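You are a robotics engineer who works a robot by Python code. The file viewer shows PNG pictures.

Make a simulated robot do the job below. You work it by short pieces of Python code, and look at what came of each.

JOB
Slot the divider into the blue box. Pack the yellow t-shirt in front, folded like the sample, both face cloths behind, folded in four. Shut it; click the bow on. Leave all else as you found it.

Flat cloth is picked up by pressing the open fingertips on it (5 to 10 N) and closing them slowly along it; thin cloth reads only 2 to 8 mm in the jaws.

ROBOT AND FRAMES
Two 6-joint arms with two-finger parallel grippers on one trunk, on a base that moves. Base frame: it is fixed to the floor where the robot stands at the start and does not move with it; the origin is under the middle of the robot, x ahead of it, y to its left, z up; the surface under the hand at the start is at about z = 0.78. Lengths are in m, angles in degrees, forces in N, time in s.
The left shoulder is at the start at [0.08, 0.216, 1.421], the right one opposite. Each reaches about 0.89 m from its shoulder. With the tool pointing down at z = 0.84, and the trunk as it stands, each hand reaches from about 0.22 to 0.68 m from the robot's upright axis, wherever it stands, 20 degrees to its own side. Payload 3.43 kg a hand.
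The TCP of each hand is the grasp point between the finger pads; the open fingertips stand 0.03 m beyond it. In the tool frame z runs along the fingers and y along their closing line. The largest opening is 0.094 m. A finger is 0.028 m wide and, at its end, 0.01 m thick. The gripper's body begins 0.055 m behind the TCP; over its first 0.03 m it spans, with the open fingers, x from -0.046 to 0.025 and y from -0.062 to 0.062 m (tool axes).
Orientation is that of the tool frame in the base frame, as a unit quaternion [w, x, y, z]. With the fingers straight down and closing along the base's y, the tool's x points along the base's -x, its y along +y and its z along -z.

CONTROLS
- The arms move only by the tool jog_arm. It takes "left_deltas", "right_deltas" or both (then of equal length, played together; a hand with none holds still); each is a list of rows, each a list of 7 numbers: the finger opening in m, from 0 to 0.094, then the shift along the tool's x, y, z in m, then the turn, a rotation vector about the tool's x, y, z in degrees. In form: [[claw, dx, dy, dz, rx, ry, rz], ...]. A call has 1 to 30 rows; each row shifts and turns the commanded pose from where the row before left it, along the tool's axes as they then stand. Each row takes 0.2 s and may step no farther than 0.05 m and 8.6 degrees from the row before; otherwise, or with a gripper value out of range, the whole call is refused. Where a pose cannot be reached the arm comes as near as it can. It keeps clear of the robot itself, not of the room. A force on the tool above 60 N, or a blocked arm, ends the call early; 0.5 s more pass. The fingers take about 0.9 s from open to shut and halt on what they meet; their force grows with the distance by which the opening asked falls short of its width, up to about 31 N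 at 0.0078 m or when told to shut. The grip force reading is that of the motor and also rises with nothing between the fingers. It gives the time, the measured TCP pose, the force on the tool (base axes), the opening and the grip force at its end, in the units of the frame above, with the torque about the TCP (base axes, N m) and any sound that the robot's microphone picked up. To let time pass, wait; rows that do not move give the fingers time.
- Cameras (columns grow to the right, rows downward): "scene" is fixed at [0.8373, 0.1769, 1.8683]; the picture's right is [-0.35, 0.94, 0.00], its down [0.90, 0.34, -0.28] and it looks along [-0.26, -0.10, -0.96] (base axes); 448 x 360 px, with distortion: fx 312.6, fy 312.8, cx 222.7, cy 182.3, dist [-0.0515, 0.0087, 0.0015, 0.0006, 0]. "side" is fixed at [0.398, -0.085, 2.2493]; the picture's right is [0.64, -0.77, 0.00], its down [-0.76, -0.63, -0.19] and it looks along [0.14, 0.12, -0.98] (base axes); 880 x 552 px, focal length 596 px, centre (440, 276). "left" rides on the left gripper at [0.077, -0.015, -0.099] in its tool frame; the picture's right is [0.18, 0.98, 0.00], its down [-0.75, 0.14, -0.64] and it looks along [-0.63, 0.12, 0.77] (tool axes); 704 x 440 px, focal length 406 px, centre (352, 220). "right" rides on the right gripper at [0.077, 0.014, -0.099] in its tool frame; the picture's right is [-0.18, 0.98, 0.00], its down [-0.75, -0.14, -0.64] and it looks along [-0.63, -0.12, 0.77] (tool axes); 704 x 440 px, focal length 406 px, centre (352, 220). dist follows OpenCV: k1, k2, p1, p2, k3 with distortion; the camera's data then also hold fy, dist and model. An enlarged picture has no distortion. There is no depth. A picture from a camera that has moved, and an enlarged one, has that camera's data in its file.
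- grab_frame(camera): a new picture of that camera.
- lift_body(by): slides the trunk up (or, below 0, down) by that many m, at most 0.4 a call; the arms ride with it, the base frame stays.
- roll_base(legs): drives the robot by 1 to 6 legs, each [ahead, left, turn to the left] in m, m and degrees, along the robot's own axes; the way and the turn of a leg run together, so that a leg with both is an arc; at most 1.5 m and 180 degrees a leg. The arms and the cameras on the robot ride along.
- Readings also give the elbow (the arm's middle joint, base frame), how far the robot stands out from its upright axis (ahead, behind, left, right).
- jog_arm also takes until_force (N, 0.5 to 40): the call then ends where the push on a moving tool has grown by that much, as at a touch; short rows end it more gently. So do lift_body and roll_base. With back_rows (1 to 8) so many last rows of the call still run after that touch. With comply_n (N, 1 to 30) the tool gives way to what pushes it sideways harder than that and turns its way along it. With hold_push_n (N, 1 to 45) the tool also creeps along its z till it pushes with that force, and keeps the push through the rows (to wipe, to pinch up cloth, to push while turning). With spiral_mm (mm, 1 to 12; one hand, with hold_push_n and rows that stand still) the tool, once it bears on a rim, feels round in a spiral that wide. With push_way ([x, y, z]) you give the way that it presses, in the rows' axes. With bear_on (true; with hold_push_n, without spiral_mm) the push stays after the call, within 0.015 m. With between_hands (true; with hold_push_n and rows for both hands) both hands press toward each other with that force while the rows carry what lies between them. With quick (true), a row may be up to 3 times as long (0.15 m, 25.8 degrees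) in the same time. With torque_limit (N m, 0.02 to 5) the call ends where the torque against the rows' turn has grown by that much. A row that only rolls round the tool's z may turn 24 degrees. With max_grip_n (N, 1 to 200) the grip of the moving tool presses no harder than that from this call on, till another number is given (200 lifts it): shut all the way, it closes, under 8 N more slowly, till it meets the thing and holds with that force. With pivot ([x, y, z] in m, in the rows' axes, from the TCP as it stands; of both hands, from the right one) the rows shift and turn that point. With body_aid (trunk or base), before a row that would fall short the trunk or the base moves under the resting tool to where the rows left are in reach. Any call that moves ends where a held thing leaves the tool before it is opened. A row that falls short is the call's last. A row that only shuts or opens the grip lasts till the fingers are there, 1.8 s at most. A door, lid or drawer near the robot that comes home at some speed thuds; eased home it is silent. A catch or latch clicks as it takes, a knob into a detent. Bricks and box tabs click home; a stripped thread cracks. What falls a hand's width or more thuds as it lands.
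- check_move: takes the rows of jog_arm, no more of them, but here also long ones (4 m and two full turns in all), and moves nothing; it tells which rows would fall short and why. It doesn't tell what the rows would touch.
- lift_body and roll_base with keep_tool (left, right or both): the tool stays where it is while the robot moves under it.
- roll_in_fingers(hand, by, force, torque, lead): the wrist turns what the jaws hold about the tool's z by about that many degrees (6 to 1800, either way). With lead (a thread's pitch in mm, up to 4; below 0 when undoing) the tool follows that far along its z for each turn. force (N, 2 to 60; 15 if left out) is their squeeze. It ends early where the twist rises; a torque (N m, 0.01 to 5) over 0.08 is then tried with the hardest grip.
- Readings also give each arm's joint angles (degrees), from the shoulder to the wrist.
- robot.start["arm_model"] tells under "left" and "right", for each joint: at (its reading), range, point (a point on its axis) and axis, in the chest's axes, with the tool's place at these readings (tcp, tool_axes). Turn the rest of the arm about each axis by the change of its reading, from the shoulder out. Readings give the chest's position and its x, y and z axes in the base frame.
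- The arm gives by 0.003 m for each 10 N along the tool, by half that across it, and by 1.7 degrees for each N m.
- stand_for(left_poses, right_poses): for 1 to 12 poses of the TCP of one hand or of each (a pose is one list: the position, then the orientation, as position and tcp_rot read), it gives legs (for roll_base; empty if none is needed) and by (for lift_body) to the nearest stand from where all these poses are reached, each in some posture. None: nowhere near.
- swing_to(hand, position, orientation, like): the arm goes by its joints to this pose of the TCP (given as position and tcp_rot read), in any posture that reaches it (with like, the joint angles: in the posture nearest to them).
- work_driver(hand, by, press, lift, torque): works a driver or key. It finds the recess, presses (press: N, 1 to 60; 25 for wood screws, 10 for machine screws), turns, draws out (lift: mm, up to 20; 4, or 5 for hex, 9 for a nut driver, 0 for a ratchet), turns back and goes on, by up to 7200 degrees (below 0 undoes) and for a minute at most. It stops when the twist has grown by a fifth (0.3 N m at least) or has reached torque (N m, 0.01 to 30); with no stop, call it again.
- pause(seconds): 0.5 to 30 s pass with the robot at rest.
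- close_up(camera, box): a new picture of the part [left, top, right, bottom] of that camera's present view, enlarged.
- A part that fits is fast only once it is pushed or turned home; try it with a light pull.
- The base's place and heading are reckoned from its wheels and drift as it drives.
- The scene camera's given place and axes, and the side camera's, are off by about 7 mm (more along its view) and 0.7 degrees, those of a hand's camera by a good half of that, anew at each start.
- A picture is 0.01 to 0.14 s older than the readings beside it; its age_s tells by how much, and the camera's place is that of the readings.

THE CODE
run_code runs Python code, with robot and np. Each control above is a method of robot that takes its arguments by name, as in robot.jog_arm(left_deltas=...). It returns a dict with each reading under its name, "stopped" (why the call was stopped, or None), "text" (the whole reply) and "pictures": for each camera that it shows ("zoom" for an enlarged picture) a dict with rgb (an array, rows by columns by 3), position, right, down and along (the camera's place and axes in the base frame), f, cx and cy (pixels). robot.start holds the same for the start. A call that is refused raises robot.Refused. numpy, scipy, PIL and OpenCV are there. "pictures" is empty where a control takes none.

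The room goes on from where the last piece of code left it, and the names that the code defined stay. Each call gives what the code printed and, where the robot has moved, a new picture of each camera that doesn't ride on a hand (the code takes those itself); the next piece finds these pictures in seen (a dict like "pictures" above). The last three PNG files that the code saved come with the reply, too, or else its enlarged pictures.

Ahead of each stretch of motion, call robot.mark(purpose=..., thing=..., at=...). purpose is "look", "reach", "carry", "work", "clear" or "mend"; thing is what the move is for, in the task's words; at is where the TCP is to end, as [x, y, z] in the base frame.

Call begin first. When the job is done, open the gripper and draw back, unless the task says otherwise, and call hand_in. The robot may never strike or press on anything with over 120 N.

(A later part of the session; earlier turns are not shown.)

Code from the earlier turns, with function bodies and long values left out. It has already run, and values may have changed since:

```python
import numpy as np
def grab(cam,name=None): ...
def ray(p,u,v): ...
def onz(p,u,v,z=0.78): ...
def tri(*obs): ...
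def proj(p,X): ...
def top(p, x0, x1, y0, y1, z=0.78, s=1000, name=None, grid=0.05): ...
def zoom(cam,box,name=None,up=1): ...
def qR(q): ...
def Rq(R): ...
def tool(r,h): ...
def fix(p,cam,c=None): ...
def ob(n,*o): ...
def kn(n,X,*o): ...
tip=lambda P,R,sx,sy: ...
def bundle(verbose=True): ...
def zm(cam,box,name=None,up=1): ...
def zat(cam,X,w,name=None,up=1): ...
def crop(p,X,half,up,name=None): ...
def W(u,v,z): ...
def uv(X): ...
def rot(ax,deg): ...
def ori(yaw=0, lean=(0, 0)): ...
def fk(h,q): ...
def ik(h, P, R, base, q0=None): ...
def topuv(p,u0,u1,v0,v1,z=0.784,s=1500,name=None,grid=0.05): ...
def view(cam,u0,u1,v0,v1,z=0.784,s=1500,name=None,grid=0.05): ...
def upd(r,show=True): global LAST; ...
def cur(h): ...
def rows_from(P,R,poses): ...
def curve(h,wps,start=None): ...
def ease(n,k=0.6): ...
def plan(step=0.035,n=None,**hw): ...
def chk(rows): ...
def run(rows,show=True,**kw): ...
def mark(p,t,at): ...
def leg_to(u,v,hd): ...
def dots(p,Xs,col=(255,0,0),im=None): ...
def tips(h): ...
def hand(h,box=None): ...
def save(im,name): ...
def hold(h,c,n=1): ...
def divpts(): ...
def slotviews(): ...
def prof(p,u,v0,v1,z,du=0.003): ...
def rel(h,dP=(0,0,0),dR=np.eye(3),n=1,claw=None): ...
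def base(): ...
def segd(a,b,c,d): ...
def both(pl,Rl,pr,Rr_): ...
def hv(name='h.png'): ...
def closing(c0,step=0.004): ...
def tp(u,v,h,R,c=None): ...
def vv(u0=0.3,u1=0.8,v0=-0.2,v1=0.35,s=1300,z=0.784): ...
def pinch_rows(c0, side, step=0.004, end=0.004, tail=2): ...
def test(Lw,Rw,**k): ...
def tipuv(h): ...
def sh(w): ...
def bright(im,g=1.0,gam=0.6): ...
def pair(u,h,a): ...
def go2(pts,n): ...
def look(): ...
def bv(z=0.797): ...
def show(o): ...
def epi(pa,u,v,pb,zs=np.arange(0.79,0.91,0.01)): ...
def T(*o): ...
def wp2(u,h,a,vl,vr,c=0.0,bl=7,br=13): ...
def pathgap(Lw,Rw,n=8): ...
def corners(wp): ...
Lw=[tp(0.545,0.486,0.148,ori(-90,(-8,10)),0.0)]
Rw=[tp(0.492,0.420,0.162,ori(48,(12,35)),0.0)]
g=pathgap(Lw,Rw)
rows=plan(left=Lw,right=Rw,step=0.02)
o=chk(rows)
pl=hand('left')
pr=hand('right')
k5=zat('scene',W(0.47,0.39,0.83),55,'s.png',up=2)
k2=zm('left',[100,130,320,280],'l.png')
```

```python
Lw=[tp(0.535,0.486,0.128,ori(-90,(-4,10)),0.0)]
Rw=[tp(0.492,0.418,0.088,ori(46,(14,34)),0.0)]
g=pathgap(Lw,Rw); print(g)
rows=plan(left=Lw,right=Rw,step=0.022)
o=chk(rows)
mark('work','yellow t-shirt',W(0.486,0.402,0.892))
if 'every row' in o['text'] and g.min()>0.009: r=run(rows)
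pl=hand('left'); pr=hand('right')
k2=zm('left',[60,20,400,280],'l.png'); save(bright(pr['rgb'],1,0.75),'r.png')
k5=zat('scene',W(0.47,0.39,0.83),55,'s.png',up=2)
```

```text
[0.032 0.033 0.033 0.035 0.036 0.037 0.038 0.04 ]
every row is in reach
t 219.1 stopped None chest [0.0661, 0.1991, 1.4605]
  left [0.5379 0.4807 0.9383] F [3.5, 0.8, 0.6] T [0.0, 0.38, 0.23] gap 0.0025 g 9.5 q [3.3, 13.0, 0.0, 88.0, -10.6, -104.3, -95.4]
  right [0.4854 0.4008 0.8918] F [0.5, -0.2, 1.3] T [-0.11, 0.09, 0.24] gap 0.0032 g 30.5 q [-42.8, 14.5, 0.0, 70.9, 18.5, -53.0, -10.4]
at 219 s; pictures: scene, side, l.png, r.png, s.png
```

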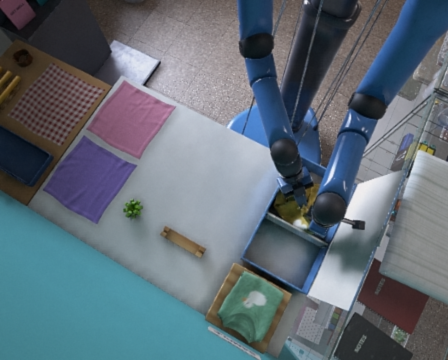

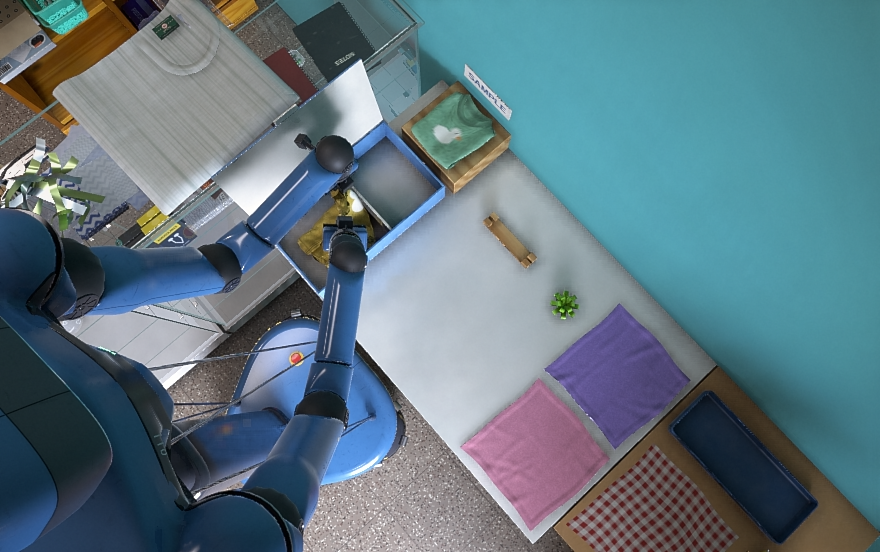

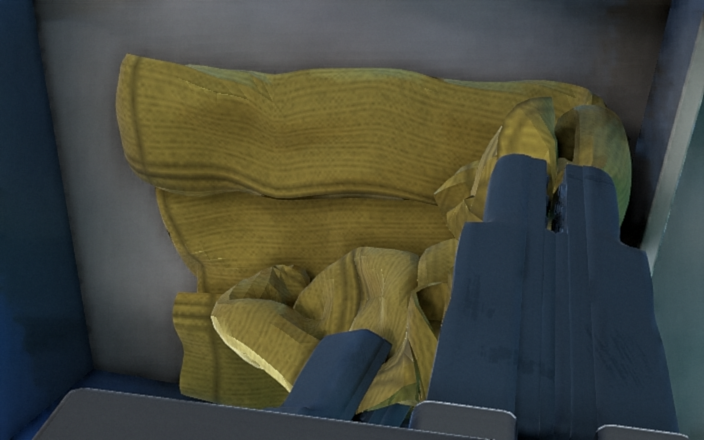

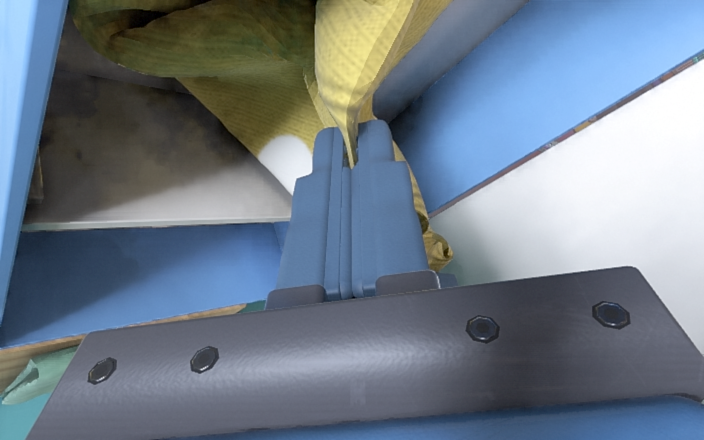

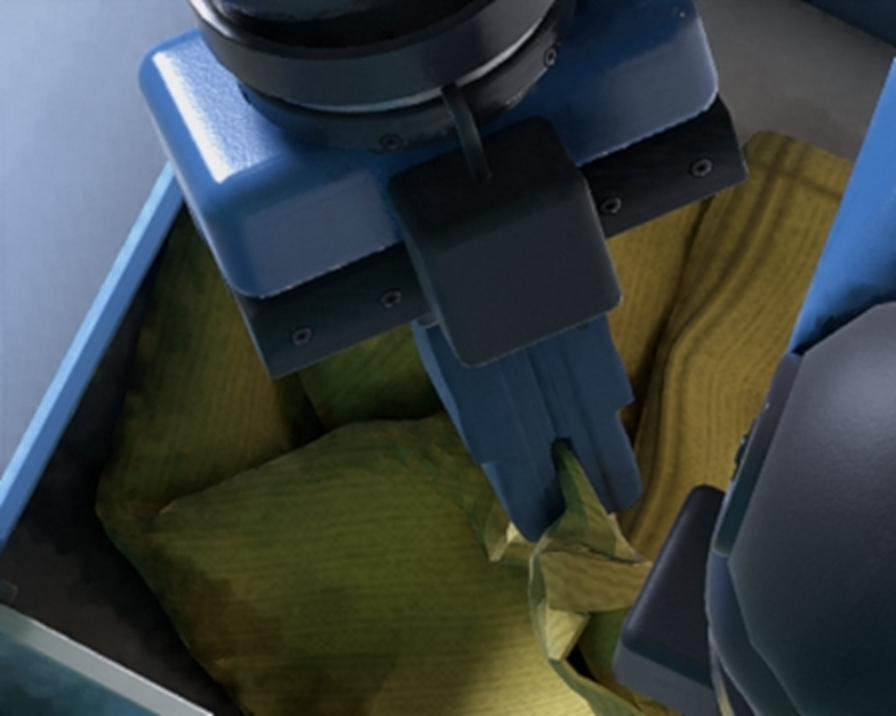

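```python
Lw=[tp(0.497,0.476,0.102,ori(-90,(4,9)),0.0),tp(0.437,0.467,0.068,ori(-90,(14,8)),0.0)]
Rw=[tp(0.472,0.378,0.070,ori(62,(14,25)),0.0),tp(0.432,0.361,0.055,ori(78,(16,16)),0.0)]
g=pathgap(Lw,Rw,4); print(g)
rows=plan(left=Lw,right=Rw,step=0.02)
o=chk(rows)
mark('work','yellow t-shirt',W(0.426,0.41,0.87))
if 'every row' in o['text'] and g.min()>0.009: r=run(rows)
pl=hand('left'); pr=hand('right')
k2=zm('left',[140,20,540,280],'l.png'); save(bright(pr['rgb'],1,0.75),'r.png')
k5=zat('scene',W(0.46,0.41,0.82),60,'s.png',up=2)
```

```text
[0.041 0.037 0.036 0.036 0.036 0.03  0.026 0.024]
every row is in reach
t 221.5 stopped None chest [0.0658, 0.1992, 1.4605]
  left [0.4292 0.4629 0.8772] F [3.0, 0.0, -0.1] T [0.0, 0.45, 0.11] gap 0.0025 g 9.2 q [3.2, -14.5, 0.0, 106.5, -7.3, -77.5, -92.4]
  right [0.424  0.3525 0.8626] F [2.2, -0.7, 0.3] T [0.11, 0.45, 0.17] gap 0.0032 g 30.8 q [-50.6, 7.2, 0.0, 79.7, -2.1, -64.2, -27.2]
at 221 s; pictures: scene, side, l.png, r.png, s.png
```

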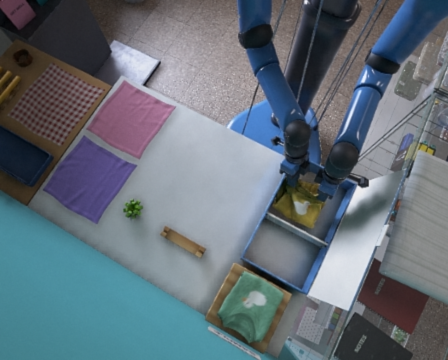

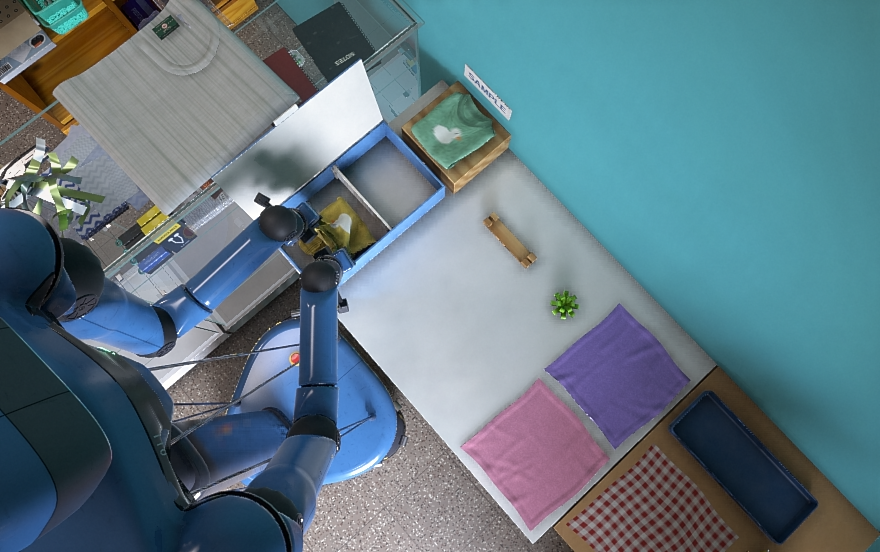

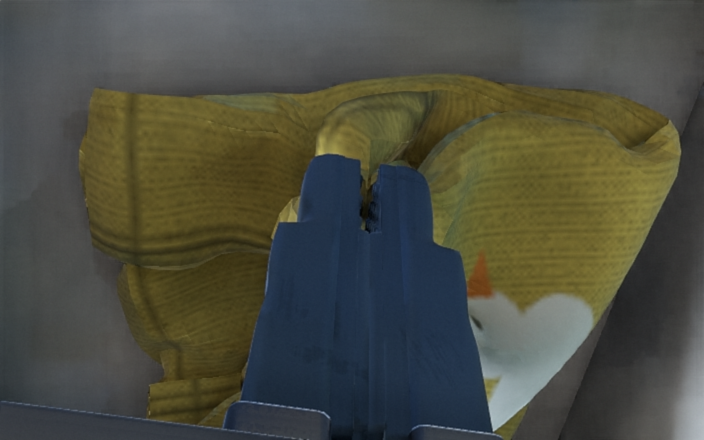

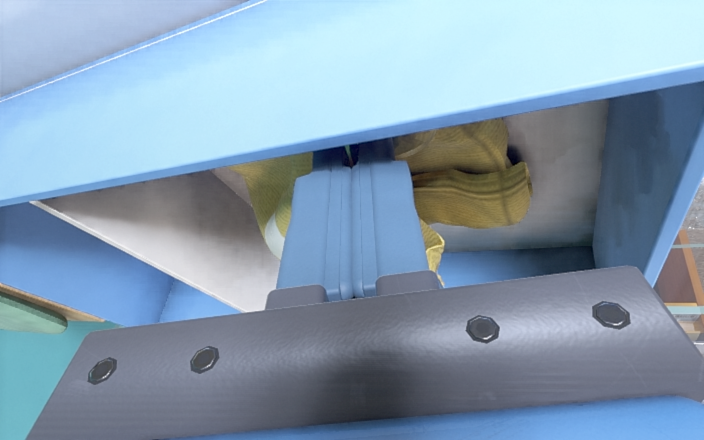

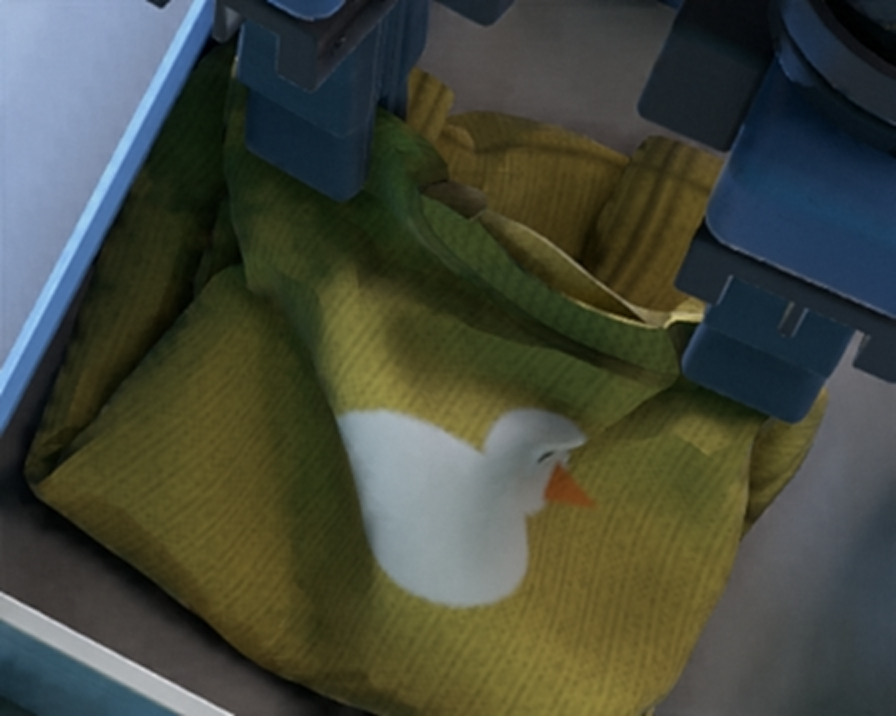

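```python
print(uv(onz(k2,680,140,0.797)).round(3),uv(onz(k2,85,150,0.792)).round(3),uv(onz(k5,30,475,0.795)).round(3),uv(onz(k5,250,665,0.80)).round(3),uv(onz(k5,415,70,0.792)).round(3))
Lw=[tp(0.412,0.464,0.048,ori(-90,(17,8)),0.0),tp(0.398,0.462,0.034,ori(-90,(20,8)),0.0)]
Rw=[tp(0.414,0.357,0.046,ori(85,(17,13)),0.0),tp(0.401,0.355,0.036,ori(90,(18,12)),0.0)]
rows=plan(left=Lw,right=Rw,step=0.014)
o=chk(rows)
mark('work','yellow t-shirt',W(0.39,0.407,0.843))
if 'every row' in o['text']: r=run(rows,until_force=15)
pl=hand('left')
k2=zm('left',[140,0,600,290],'l.png')
k4=zat('side',W(0.46,0.41,0.81),75,'s2.png')
k5=zat('scene',W(0.46,0.41,0.81),60,'s.png',up=2)
```

```text
[0.557 0.479 0.797] [0.379 0.46  0.792] [0.525 0.337 0.795] [0.542 0.402 0.8  ] [0.39  0.375 0.792]
every row is in reach
t 224.1 stopped None chest [0.0658, 0.1991, 1.4605]
  left [0.3874 0.4576 0.8421] F [2.7, 1.2, 1.4] T [-0.05, 0.41, -0.01] gap 0.0025 g 9.5 q [2.8, -23.1, 0.0, 105.3, -7.6, -62.2, -90.2]
  right [0.3919 0.349  0.8443] F [2.5, -0.8, 0.6] T [0.03, 0.35, 0.07] gap 0.0032 g 31.5 q [-56.3, 5.2, 0.0, 79.1, -9.2, -64.2, -31.3]
at 224 s; pictures: scene, side, l.png, s2.png, s.png
```

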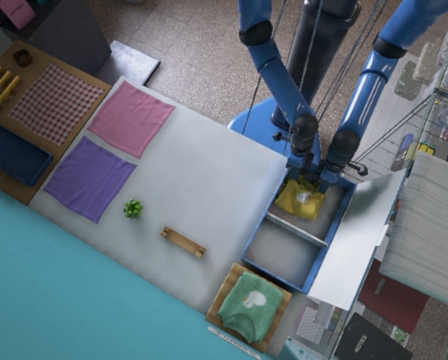

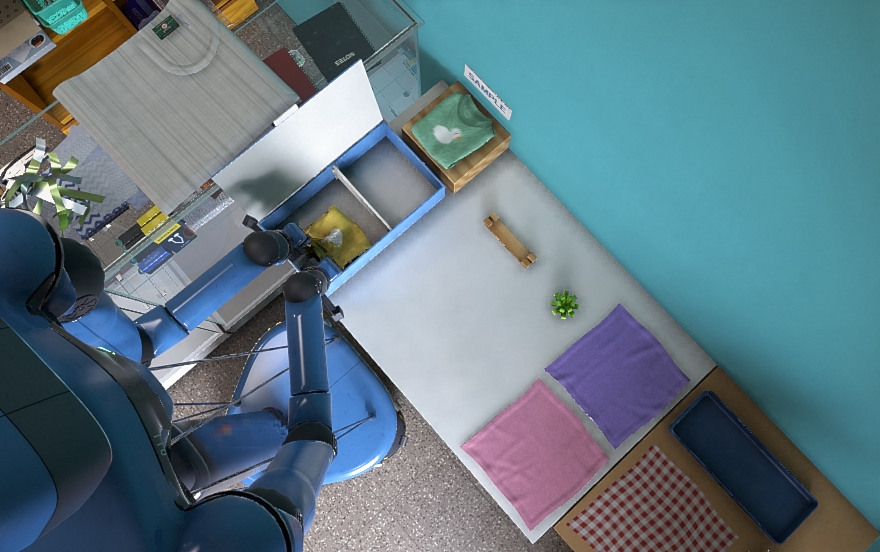

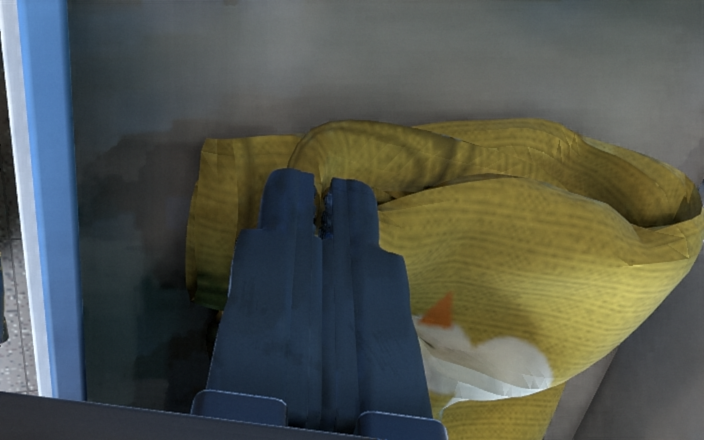

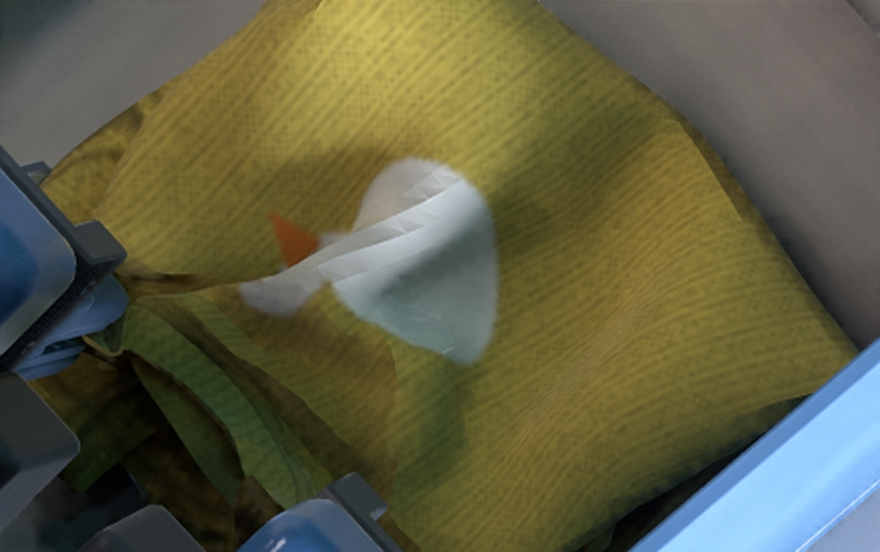

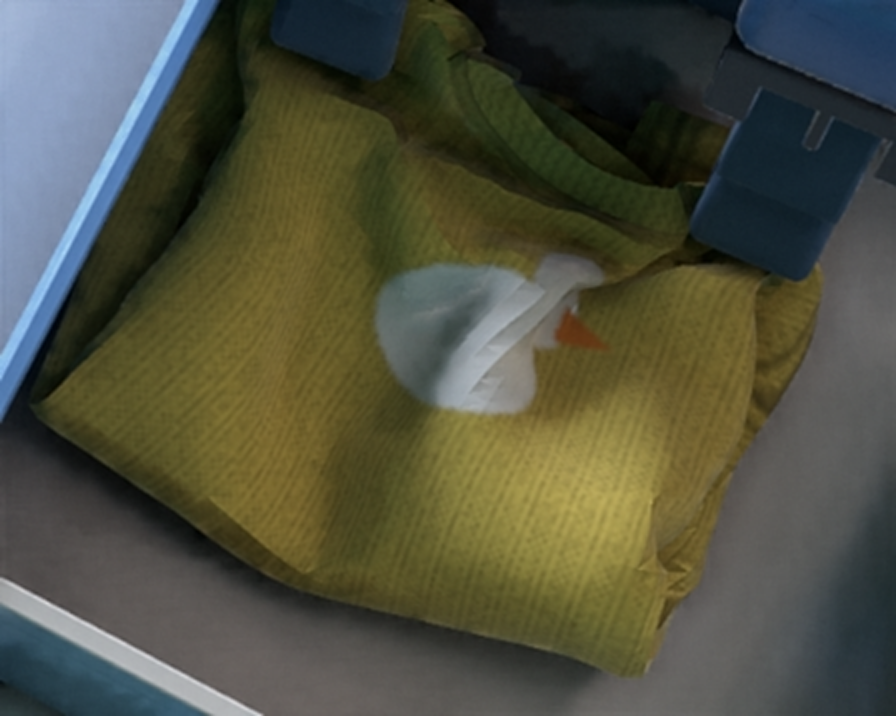

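```python
for pt,z in [((32,405),0.797),((310,590),0.8),((640,675),0.797),((820,290),0.80),((690,590),0.795),((205,200),0.805),((250,60),0.81)]:
    print(pt,uv(onz(k5,*pt,z)).round(3))
print(T((k5,606,348),(k4,271,210),(k2,452,292)))
print(T((k5,470,395),(k4,440,178),(k2,545,380)))
print(uv(onz(k2,205,140,0.792)).round(3),uv(onz(k2,187,280,0.792)).round(3),uv(onz(k2,703,210,0.797)).round(3))
print(tipuv('left'),tipuv('right'))
ks=zat('scene',W(0.85,0.41,0.86),50,'s.png',up=2)
```

```text
(32, 405) [0.514 0.332 0.797]
(310, 590) [0.523 0.408 0.8  ]
(640, 675) [0.503 0.484 0.797]
(820, 290) [0.4   0.483 0.8  ]
(690, 590) [0.479 0.486 0.795]
(205, 200) [0.452 0.345 0.805]
(250, 60) [0.417 0.34  0.81 ]
(array([0.443 , 0.4424, 0.8153]), array([0.0007, 0.001 , 0.0017]))
(array([0.4736, 0.4187, 0.8314]), array([0.0017, 0.0009, 0.0025]))
[0.377 0.476 0.792] [0.374 0.437 0.792] [0.558 0.462 0.797]
[0.3976 0.4616 0.8142] [0.4012 0.3552 0.8165]
at 224 s; pictures: s.png
```

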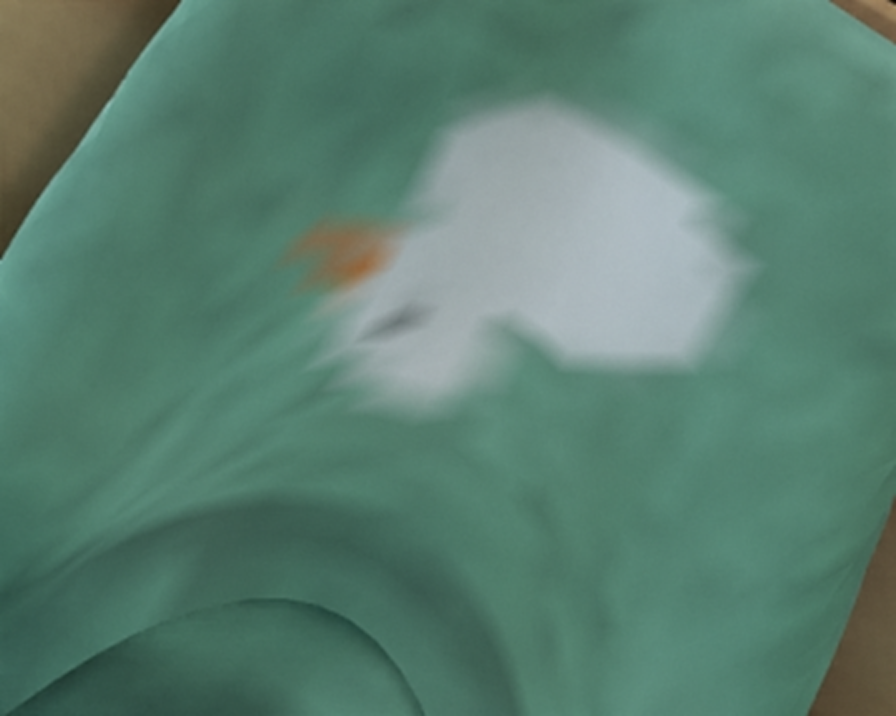

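```python
k2b=zm('left',[330,40,640,270],'l.png')
k4b=zat('side',W(0.49,0.43,0.82),95,'s2.png')
k5b=zat('scene',W(0.47,0.43,0.81),70,'s.png',up=2)
print(T((k5,640,675),(k2,703,215)))
print(T((k5,660,570),(k2,635,228)))
```

```text
(array([0.5116, 0.4756, 0.8293]), array([0.0024, 0.0024]))
(array([0.4876, 0.4707, 0.8288]), array([0.0015, 0.0015]))
at 224 s; pictures: l.png, s2.png, s.png
```

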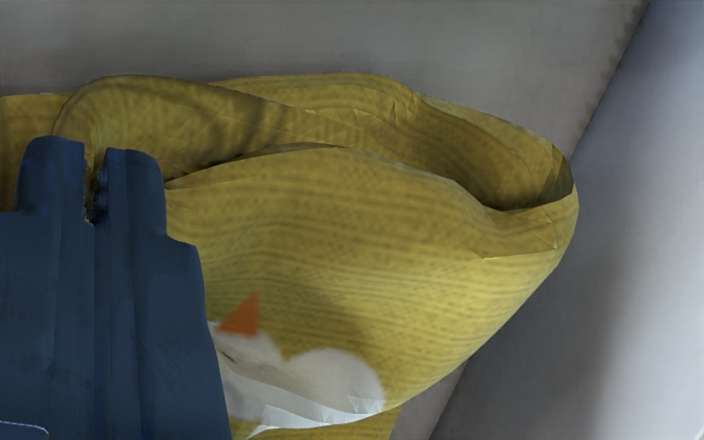

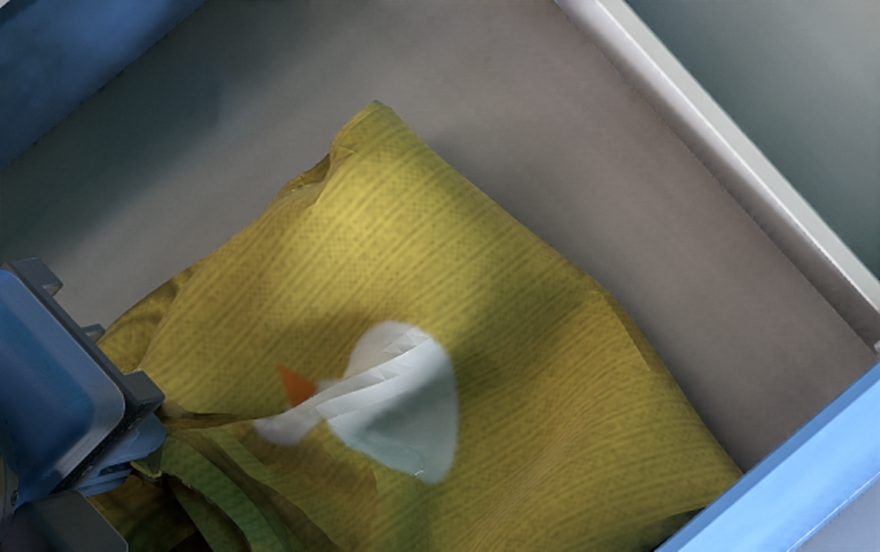

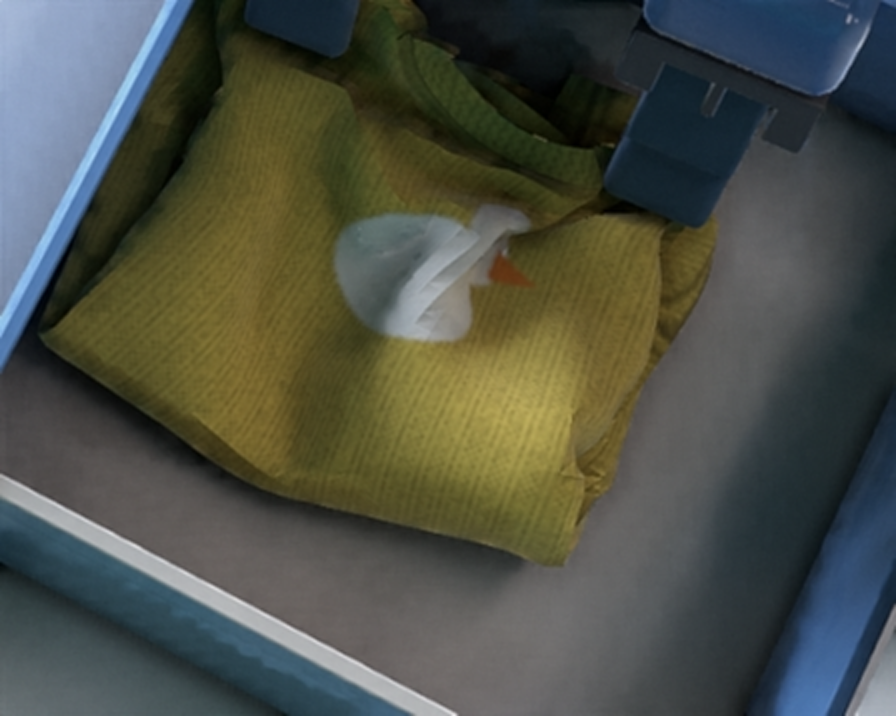

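```python
Lw=[tp(0.418,0.469,0.034,ori(-90,(24,8)),0.0)]
Rw=[tp(0.413,0.354,0.036,ori(90,(20,12)),0.0)]
rows=plan(left=Lw,right=Rw,n=3)
o=chk(rows)
mark('work','yellow t-shirt',W(0.405,0.407,0.843))
if 'every row' in o['text']: r=run(rows)
k2=zm('left',[140,0,600,290],'l.png')
k4=zat('side',W(0.47,0.42,0.81),95,'s2.png')
k5=zat('scene',W(0.46,0.42,0.81),70,'s.png',up=2)
```

```text
every row is in reach
t 225.3 stopped None chest [0.066, 0.1991, 1.4605]
  left [0.406  0.4655 0.8403] F [2.7, -0.1, 0.5] T [-0.11, 0.36, 0.15] gap 0.0025 g 9.3 q [4.7, -21.9, 0.0, 103.2, -7.2, -56.9, -92.1]
  right [0.4028 0.3479 0.8429] F [-0.1, 0.8, -0.1] T [-0.14, -0.03, 0.02] gap 0.0032 g 31.2 q [-55.6, 5.9, 0.0, 77.7, -10.6, -63.1, -31.4]
at 225 s; pictures: scene, side, l.png, s2.png, s.png
```

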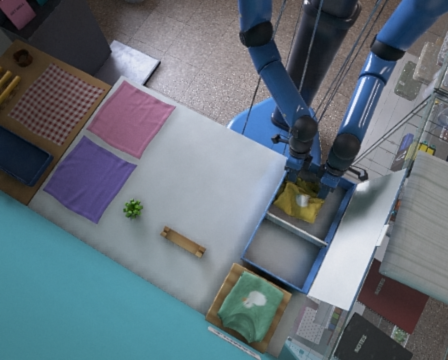

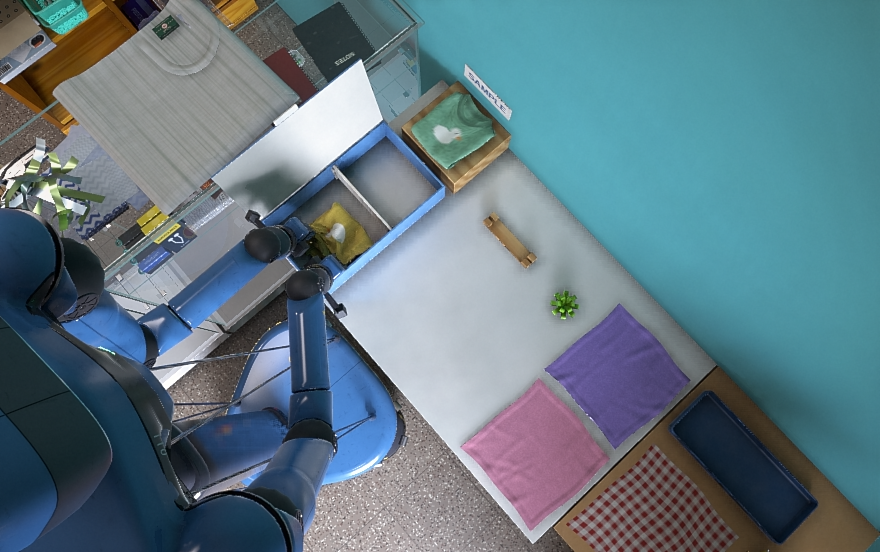

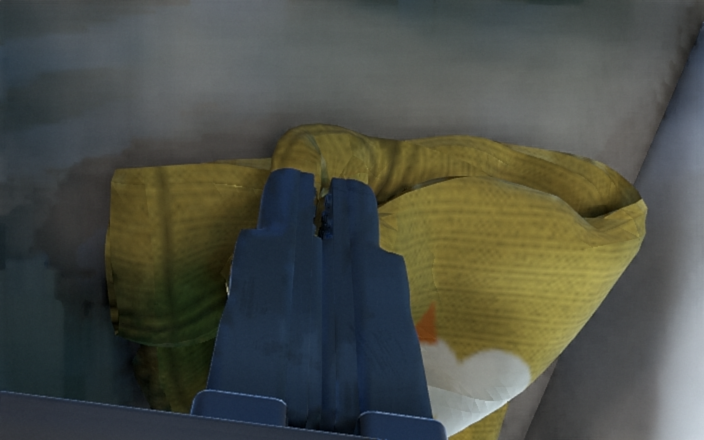

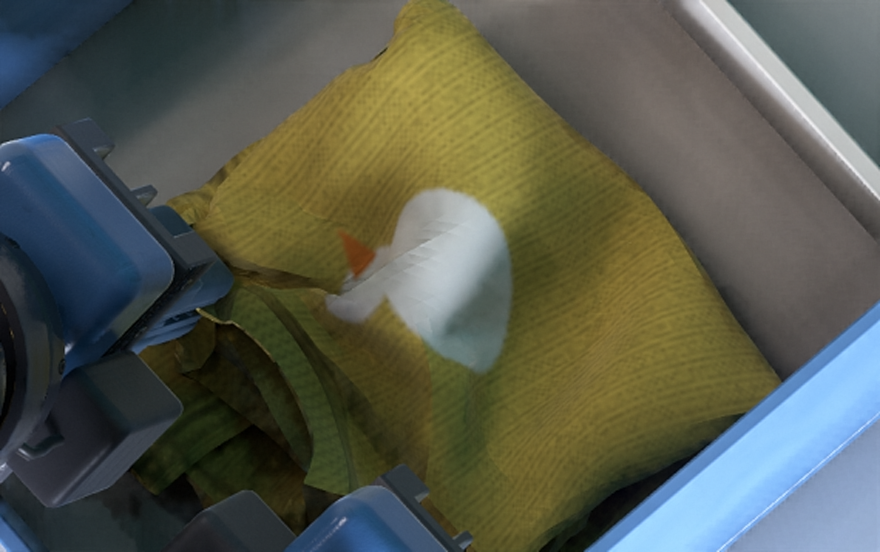

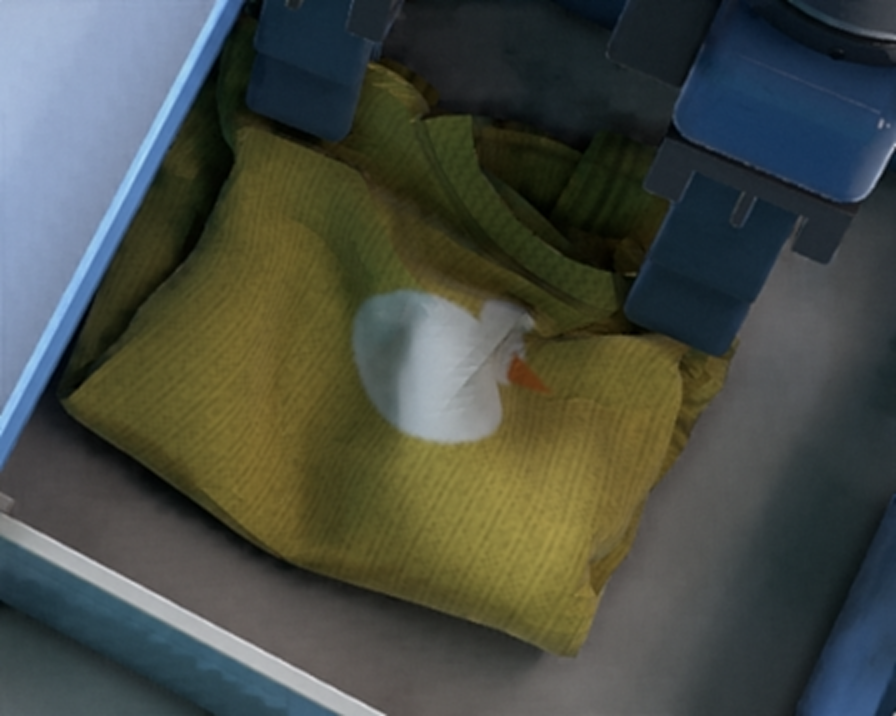

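```python
mark('clear','yellow t-shirt',W(0.40,0.41,0.96))
RLf=ori(-90,(24,8)); RRf=ori(90,(20,12))
r1={'left':[[0.02,0,0,0,0,0,0]],'right':[[0.02,0,0,0,0,0,0]]}
rows=plan(left=[tp(0.408,0.469,0.058,RLf,0.024),tp(0.41,0.472,0.15,ori(-90,(10,7)),0.03)],right=[tp(0.405,0.352,0.06,RRf,0.024),tp(0.41,0.33,0.15,ori(90,(10,12)),0.03)],step=0.025)
for h in ('left','right'):
    for x in rows[h]: x[0]=max(x[0],0.022)
    rows[h]=r1[h]+rows[h]
o=chk(rows)
if 'every row' in o['text']: r=run(rows)
pl=hand('left'); save(bright(pl['rgb'],1,0.8),'l.png')
k4=zat('side',W(0.46,0.42,0.81),105,'s2.png')
k5=zat('scene',W(0.46,0.42,0.81),70,'s.png',up=2)
```

```text
every row is in reach
t 231.9 stopped None chest [0.066, 0.1993, 1.4605]
  left [0.4047 0.4688 0.9601] F [1.2, 1.3, -0.6] T [-0.04, 0.13, -0.05] gap 0.0306 g 0.0 q [5.5, -15.5, 0.0, 122.8, -5.9, -96.4, -96.6]
  right [0.4043 0.3239 0.9595] F [0.3, 0.1, -0.1] T [-0.03, 0.14, -0.01] gap 0.0292 g 0.0 q [-49.1, 5.3, 0.0, 101.0, 0.5, -90.5, -41.4]
at 232 s; pictures: scene, side, l.png, s2.png, s.png
```

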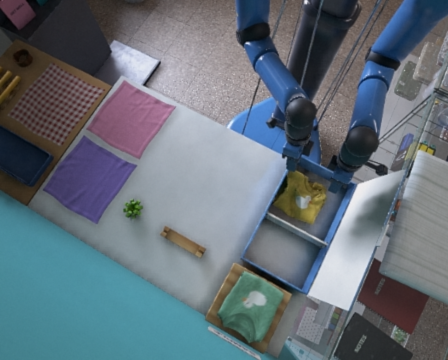

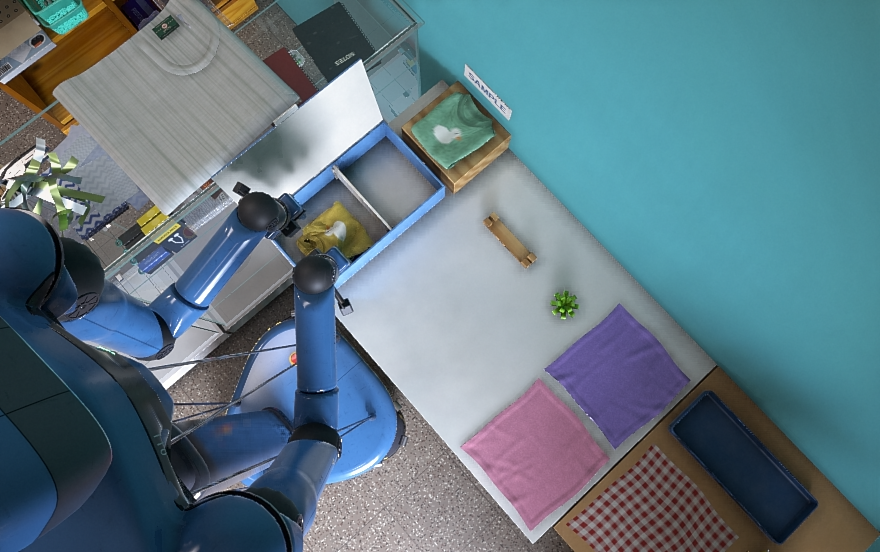

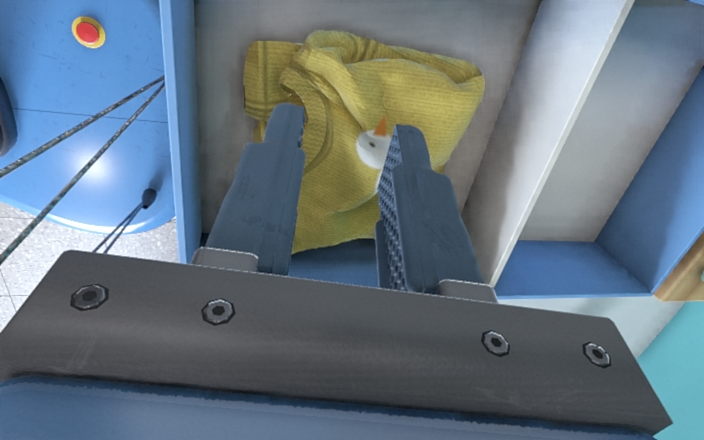

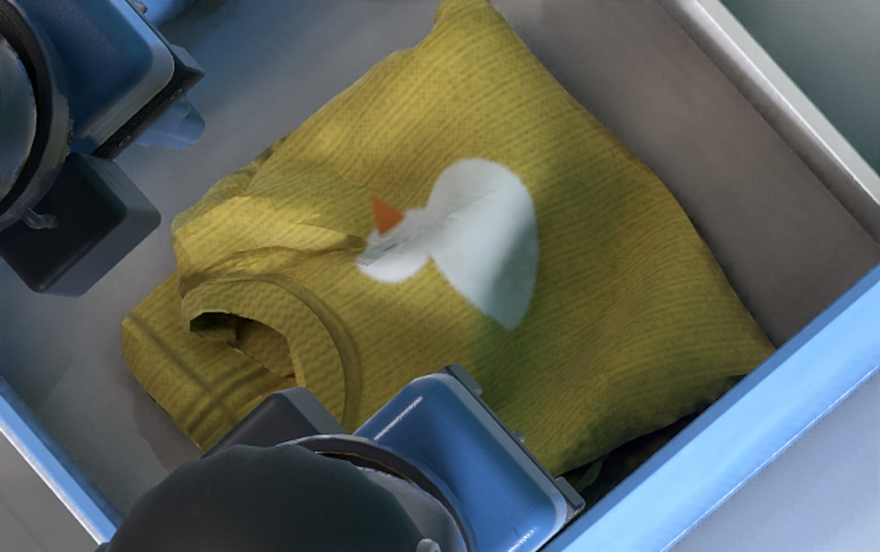

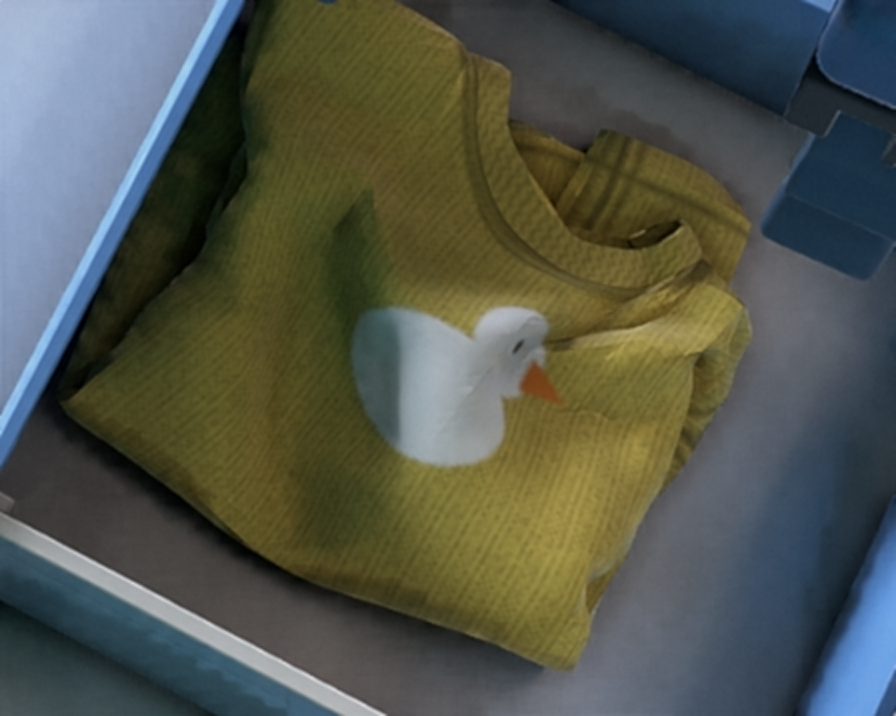

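```python
k5=zat('scene',W(0.45,0.43,0.80),85,None,up=2)
topuv(k5,0.33,0.58,0.31,0.56,z=0.805,s=2800,name='t1.png',grid=0.025)
ks=zat('side',W(0.87,0.41,0.86),140,None)
topuv(ks,0.745,0.995,0.285,0.535,z=0.87,s=2800,name='t2.png',grid=0.025)
k2=zm('left',[220,10,520,270],'l.png')
pr=hand('right')
```

```text
at 232 s; pictures: t1.png, t2.png, l.png
```

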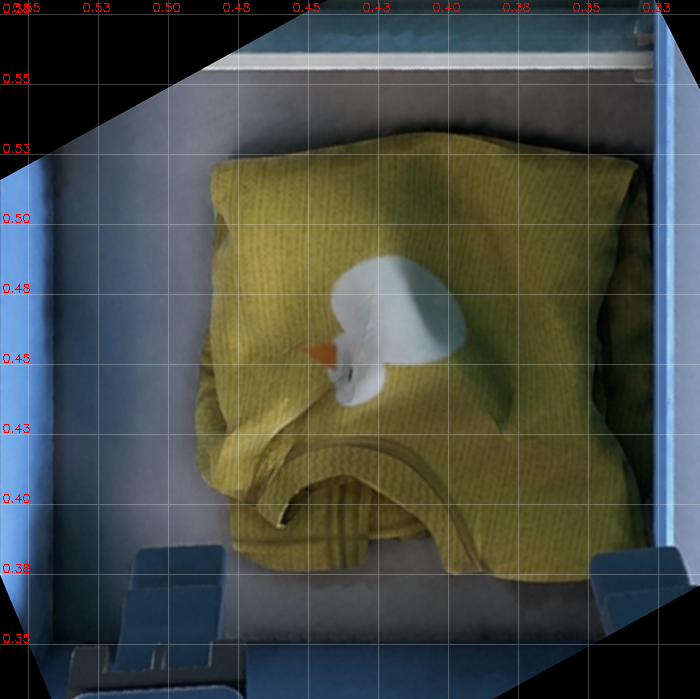

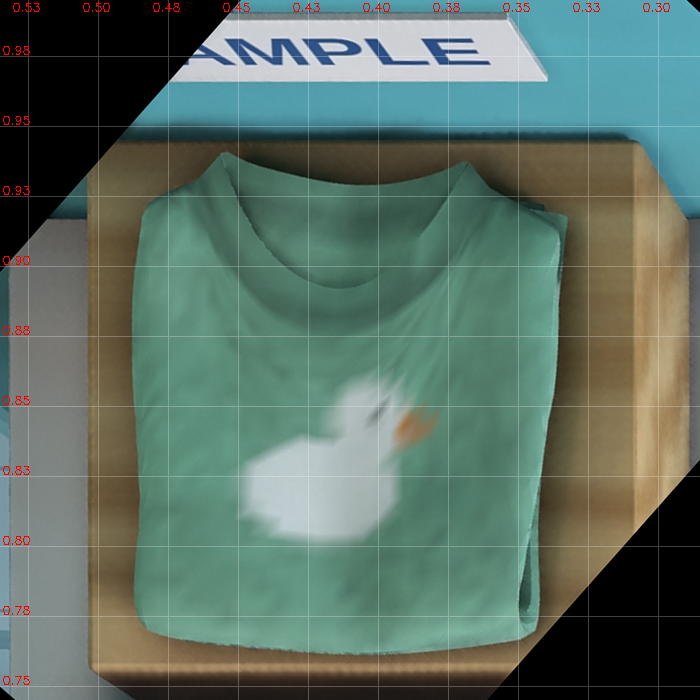

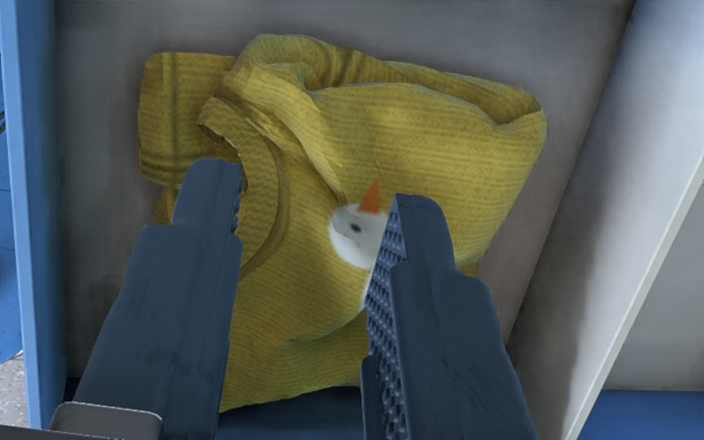

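```python
k4=zat('side',W(0.46,0.42,0.81),105,None)
k5=zat('scene',W(0.46,0.42,0.81),70,None,up=2)
print('eye',T((k5,518,346),(k2,356,228)))
print('beak',T((k5,563,404),(k4,371,194),(k2,377,177)))
print('tail',T((k5,368,310),(k4,512,330)))
print('belly',T((k5,470,462),(k4,480,158)))
print('collar L',T((k5,682,222),(k4,190,330),(k2,198,122)))
print('bendL',T((k5,572,668),(k2,545,112)))
print('shoulder',T((k5,750,315),(k4,175,220),(k2,258,37)))
ks5=zat('scene',W(0.85,0.41,0.86),80,'s.png',up=2); ks4=zat('side',W(0.85,0.41,0.86),130,'s2.png')
save(bright(pr['rgb'],1,0.8),'r.png')
```

```text
eye (array([0.4551, 0.4327, 0.8288]), array([0.001, 0.001]))
beak (array([0.4611, 0.4505, 0.8208]), array([0.0007, 0.0009, 0.0015]))
tail (array([0.4641, 0.3913, 0.8236]), array([0.002, 0.002]))
belly (array([0.4908, 0.4331, 0.8332]), array([0.0004, 0.0004]))
collar L (array([0.3943, 0.4594, 0.8059]), array([0.0012, 0.0012, 0.0011]))
bendL (array([0.5237, 0.4823, 0.8185]), array([0.0002, 0.0002]))
shoulder (array([0.4115, 0.4885, 0.8067]), array([0.0033, 0.0016, 0.0036]))
at 232 s; pictures: s.png, s2.png, r.png
```

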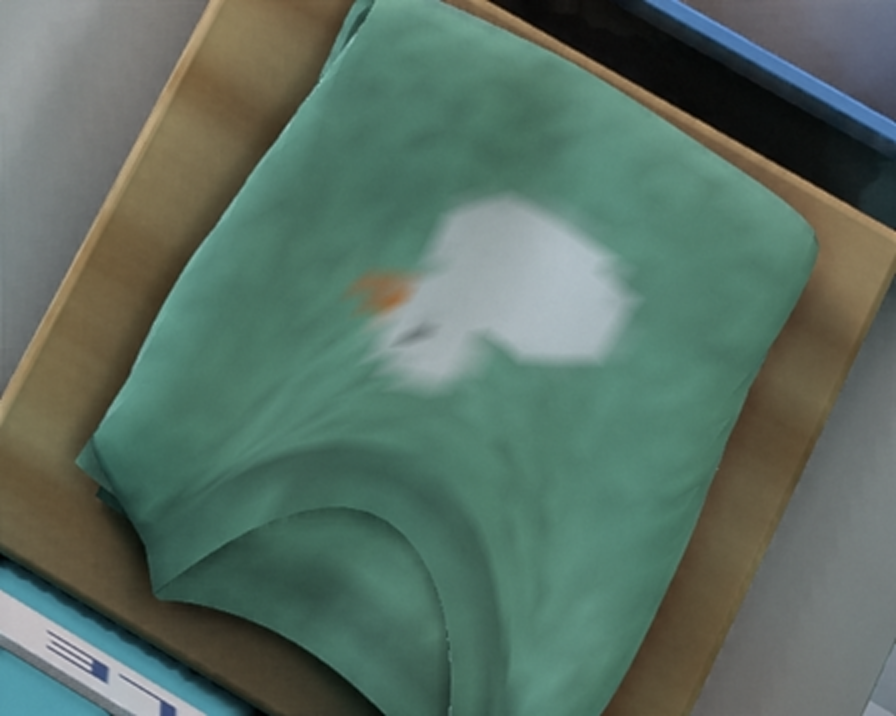

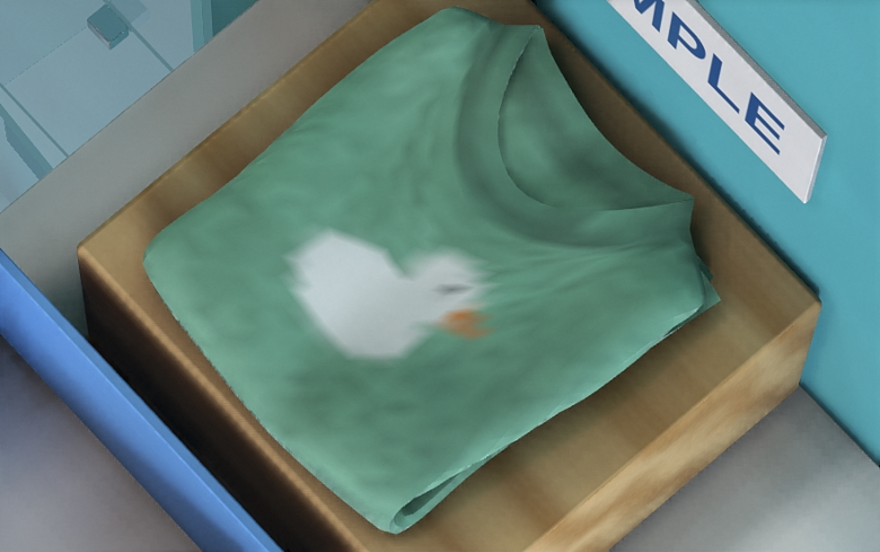

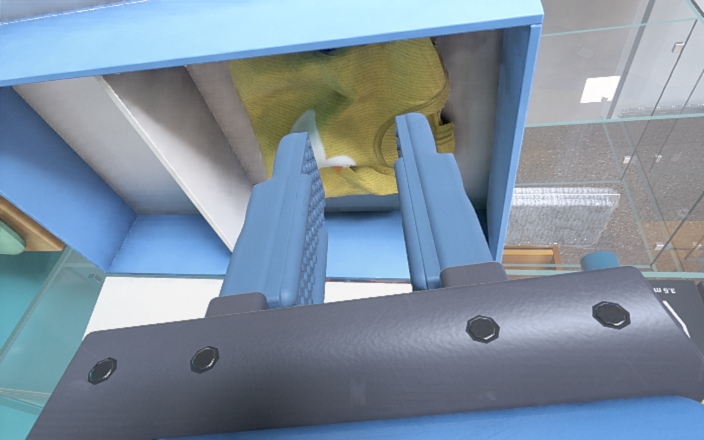

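```python
mark('work','yellow t-shirt',W(0.487,0.424,0.832))
RP=ori(-90,(0,2))
rows=plan(left=[tp(0.465,0.435,0.115,ori(-90,(3,4)),0.045),tp(0.487,0.424,0.058,RP,0.045)],
          right=[tp(0.40,0.13,0.15,ori(90,(5,8)),0.03),tp(0.385,-0.03,0.14,ori(90,(0,3)),0.03)],step=0.045)
o=chk(rows)
if 'every row' in o['text']:
    r=run(rows,show=False)
    rows=plan(left=[tp(0.487,0.424,0.016,RP,0.045)],n=4)
    r=run(rows,until_force=7)
print(tipuv('left'))
pl=hand('left'); save(bright(pl['rgb'],1,0.8),'l.png')
k4=zat('side',W(0.46,0.42,0.81),105,'s2.png')
```

```text
every row is in reach
t 236.5 stopped None chest [0.0655, 0.1988, 1.4606]
  left [0.4875 0.4222 0.8275] F [2.0, 0.4, 3.3] T [-0.04, 0.28, 0.06] gap 0.0436 g 0.0 q [-0.8, 3.4, 0.0, 80.8, -2.2, -84.1, -88.7]
  right [ 0.3833 -0.0319  0.9494] F [0.5, 0.1, -0.3] T [-0.02, 0.23, 0.1] gap 0.0292 g 0.0 q [6.6, -12.8, 0.0, 119.3, 3.0, -107.1, -95.8]
[0.4877 0.4234 0.7975]
at 237 s; pictures: scene, side, l.png, s2.png
```

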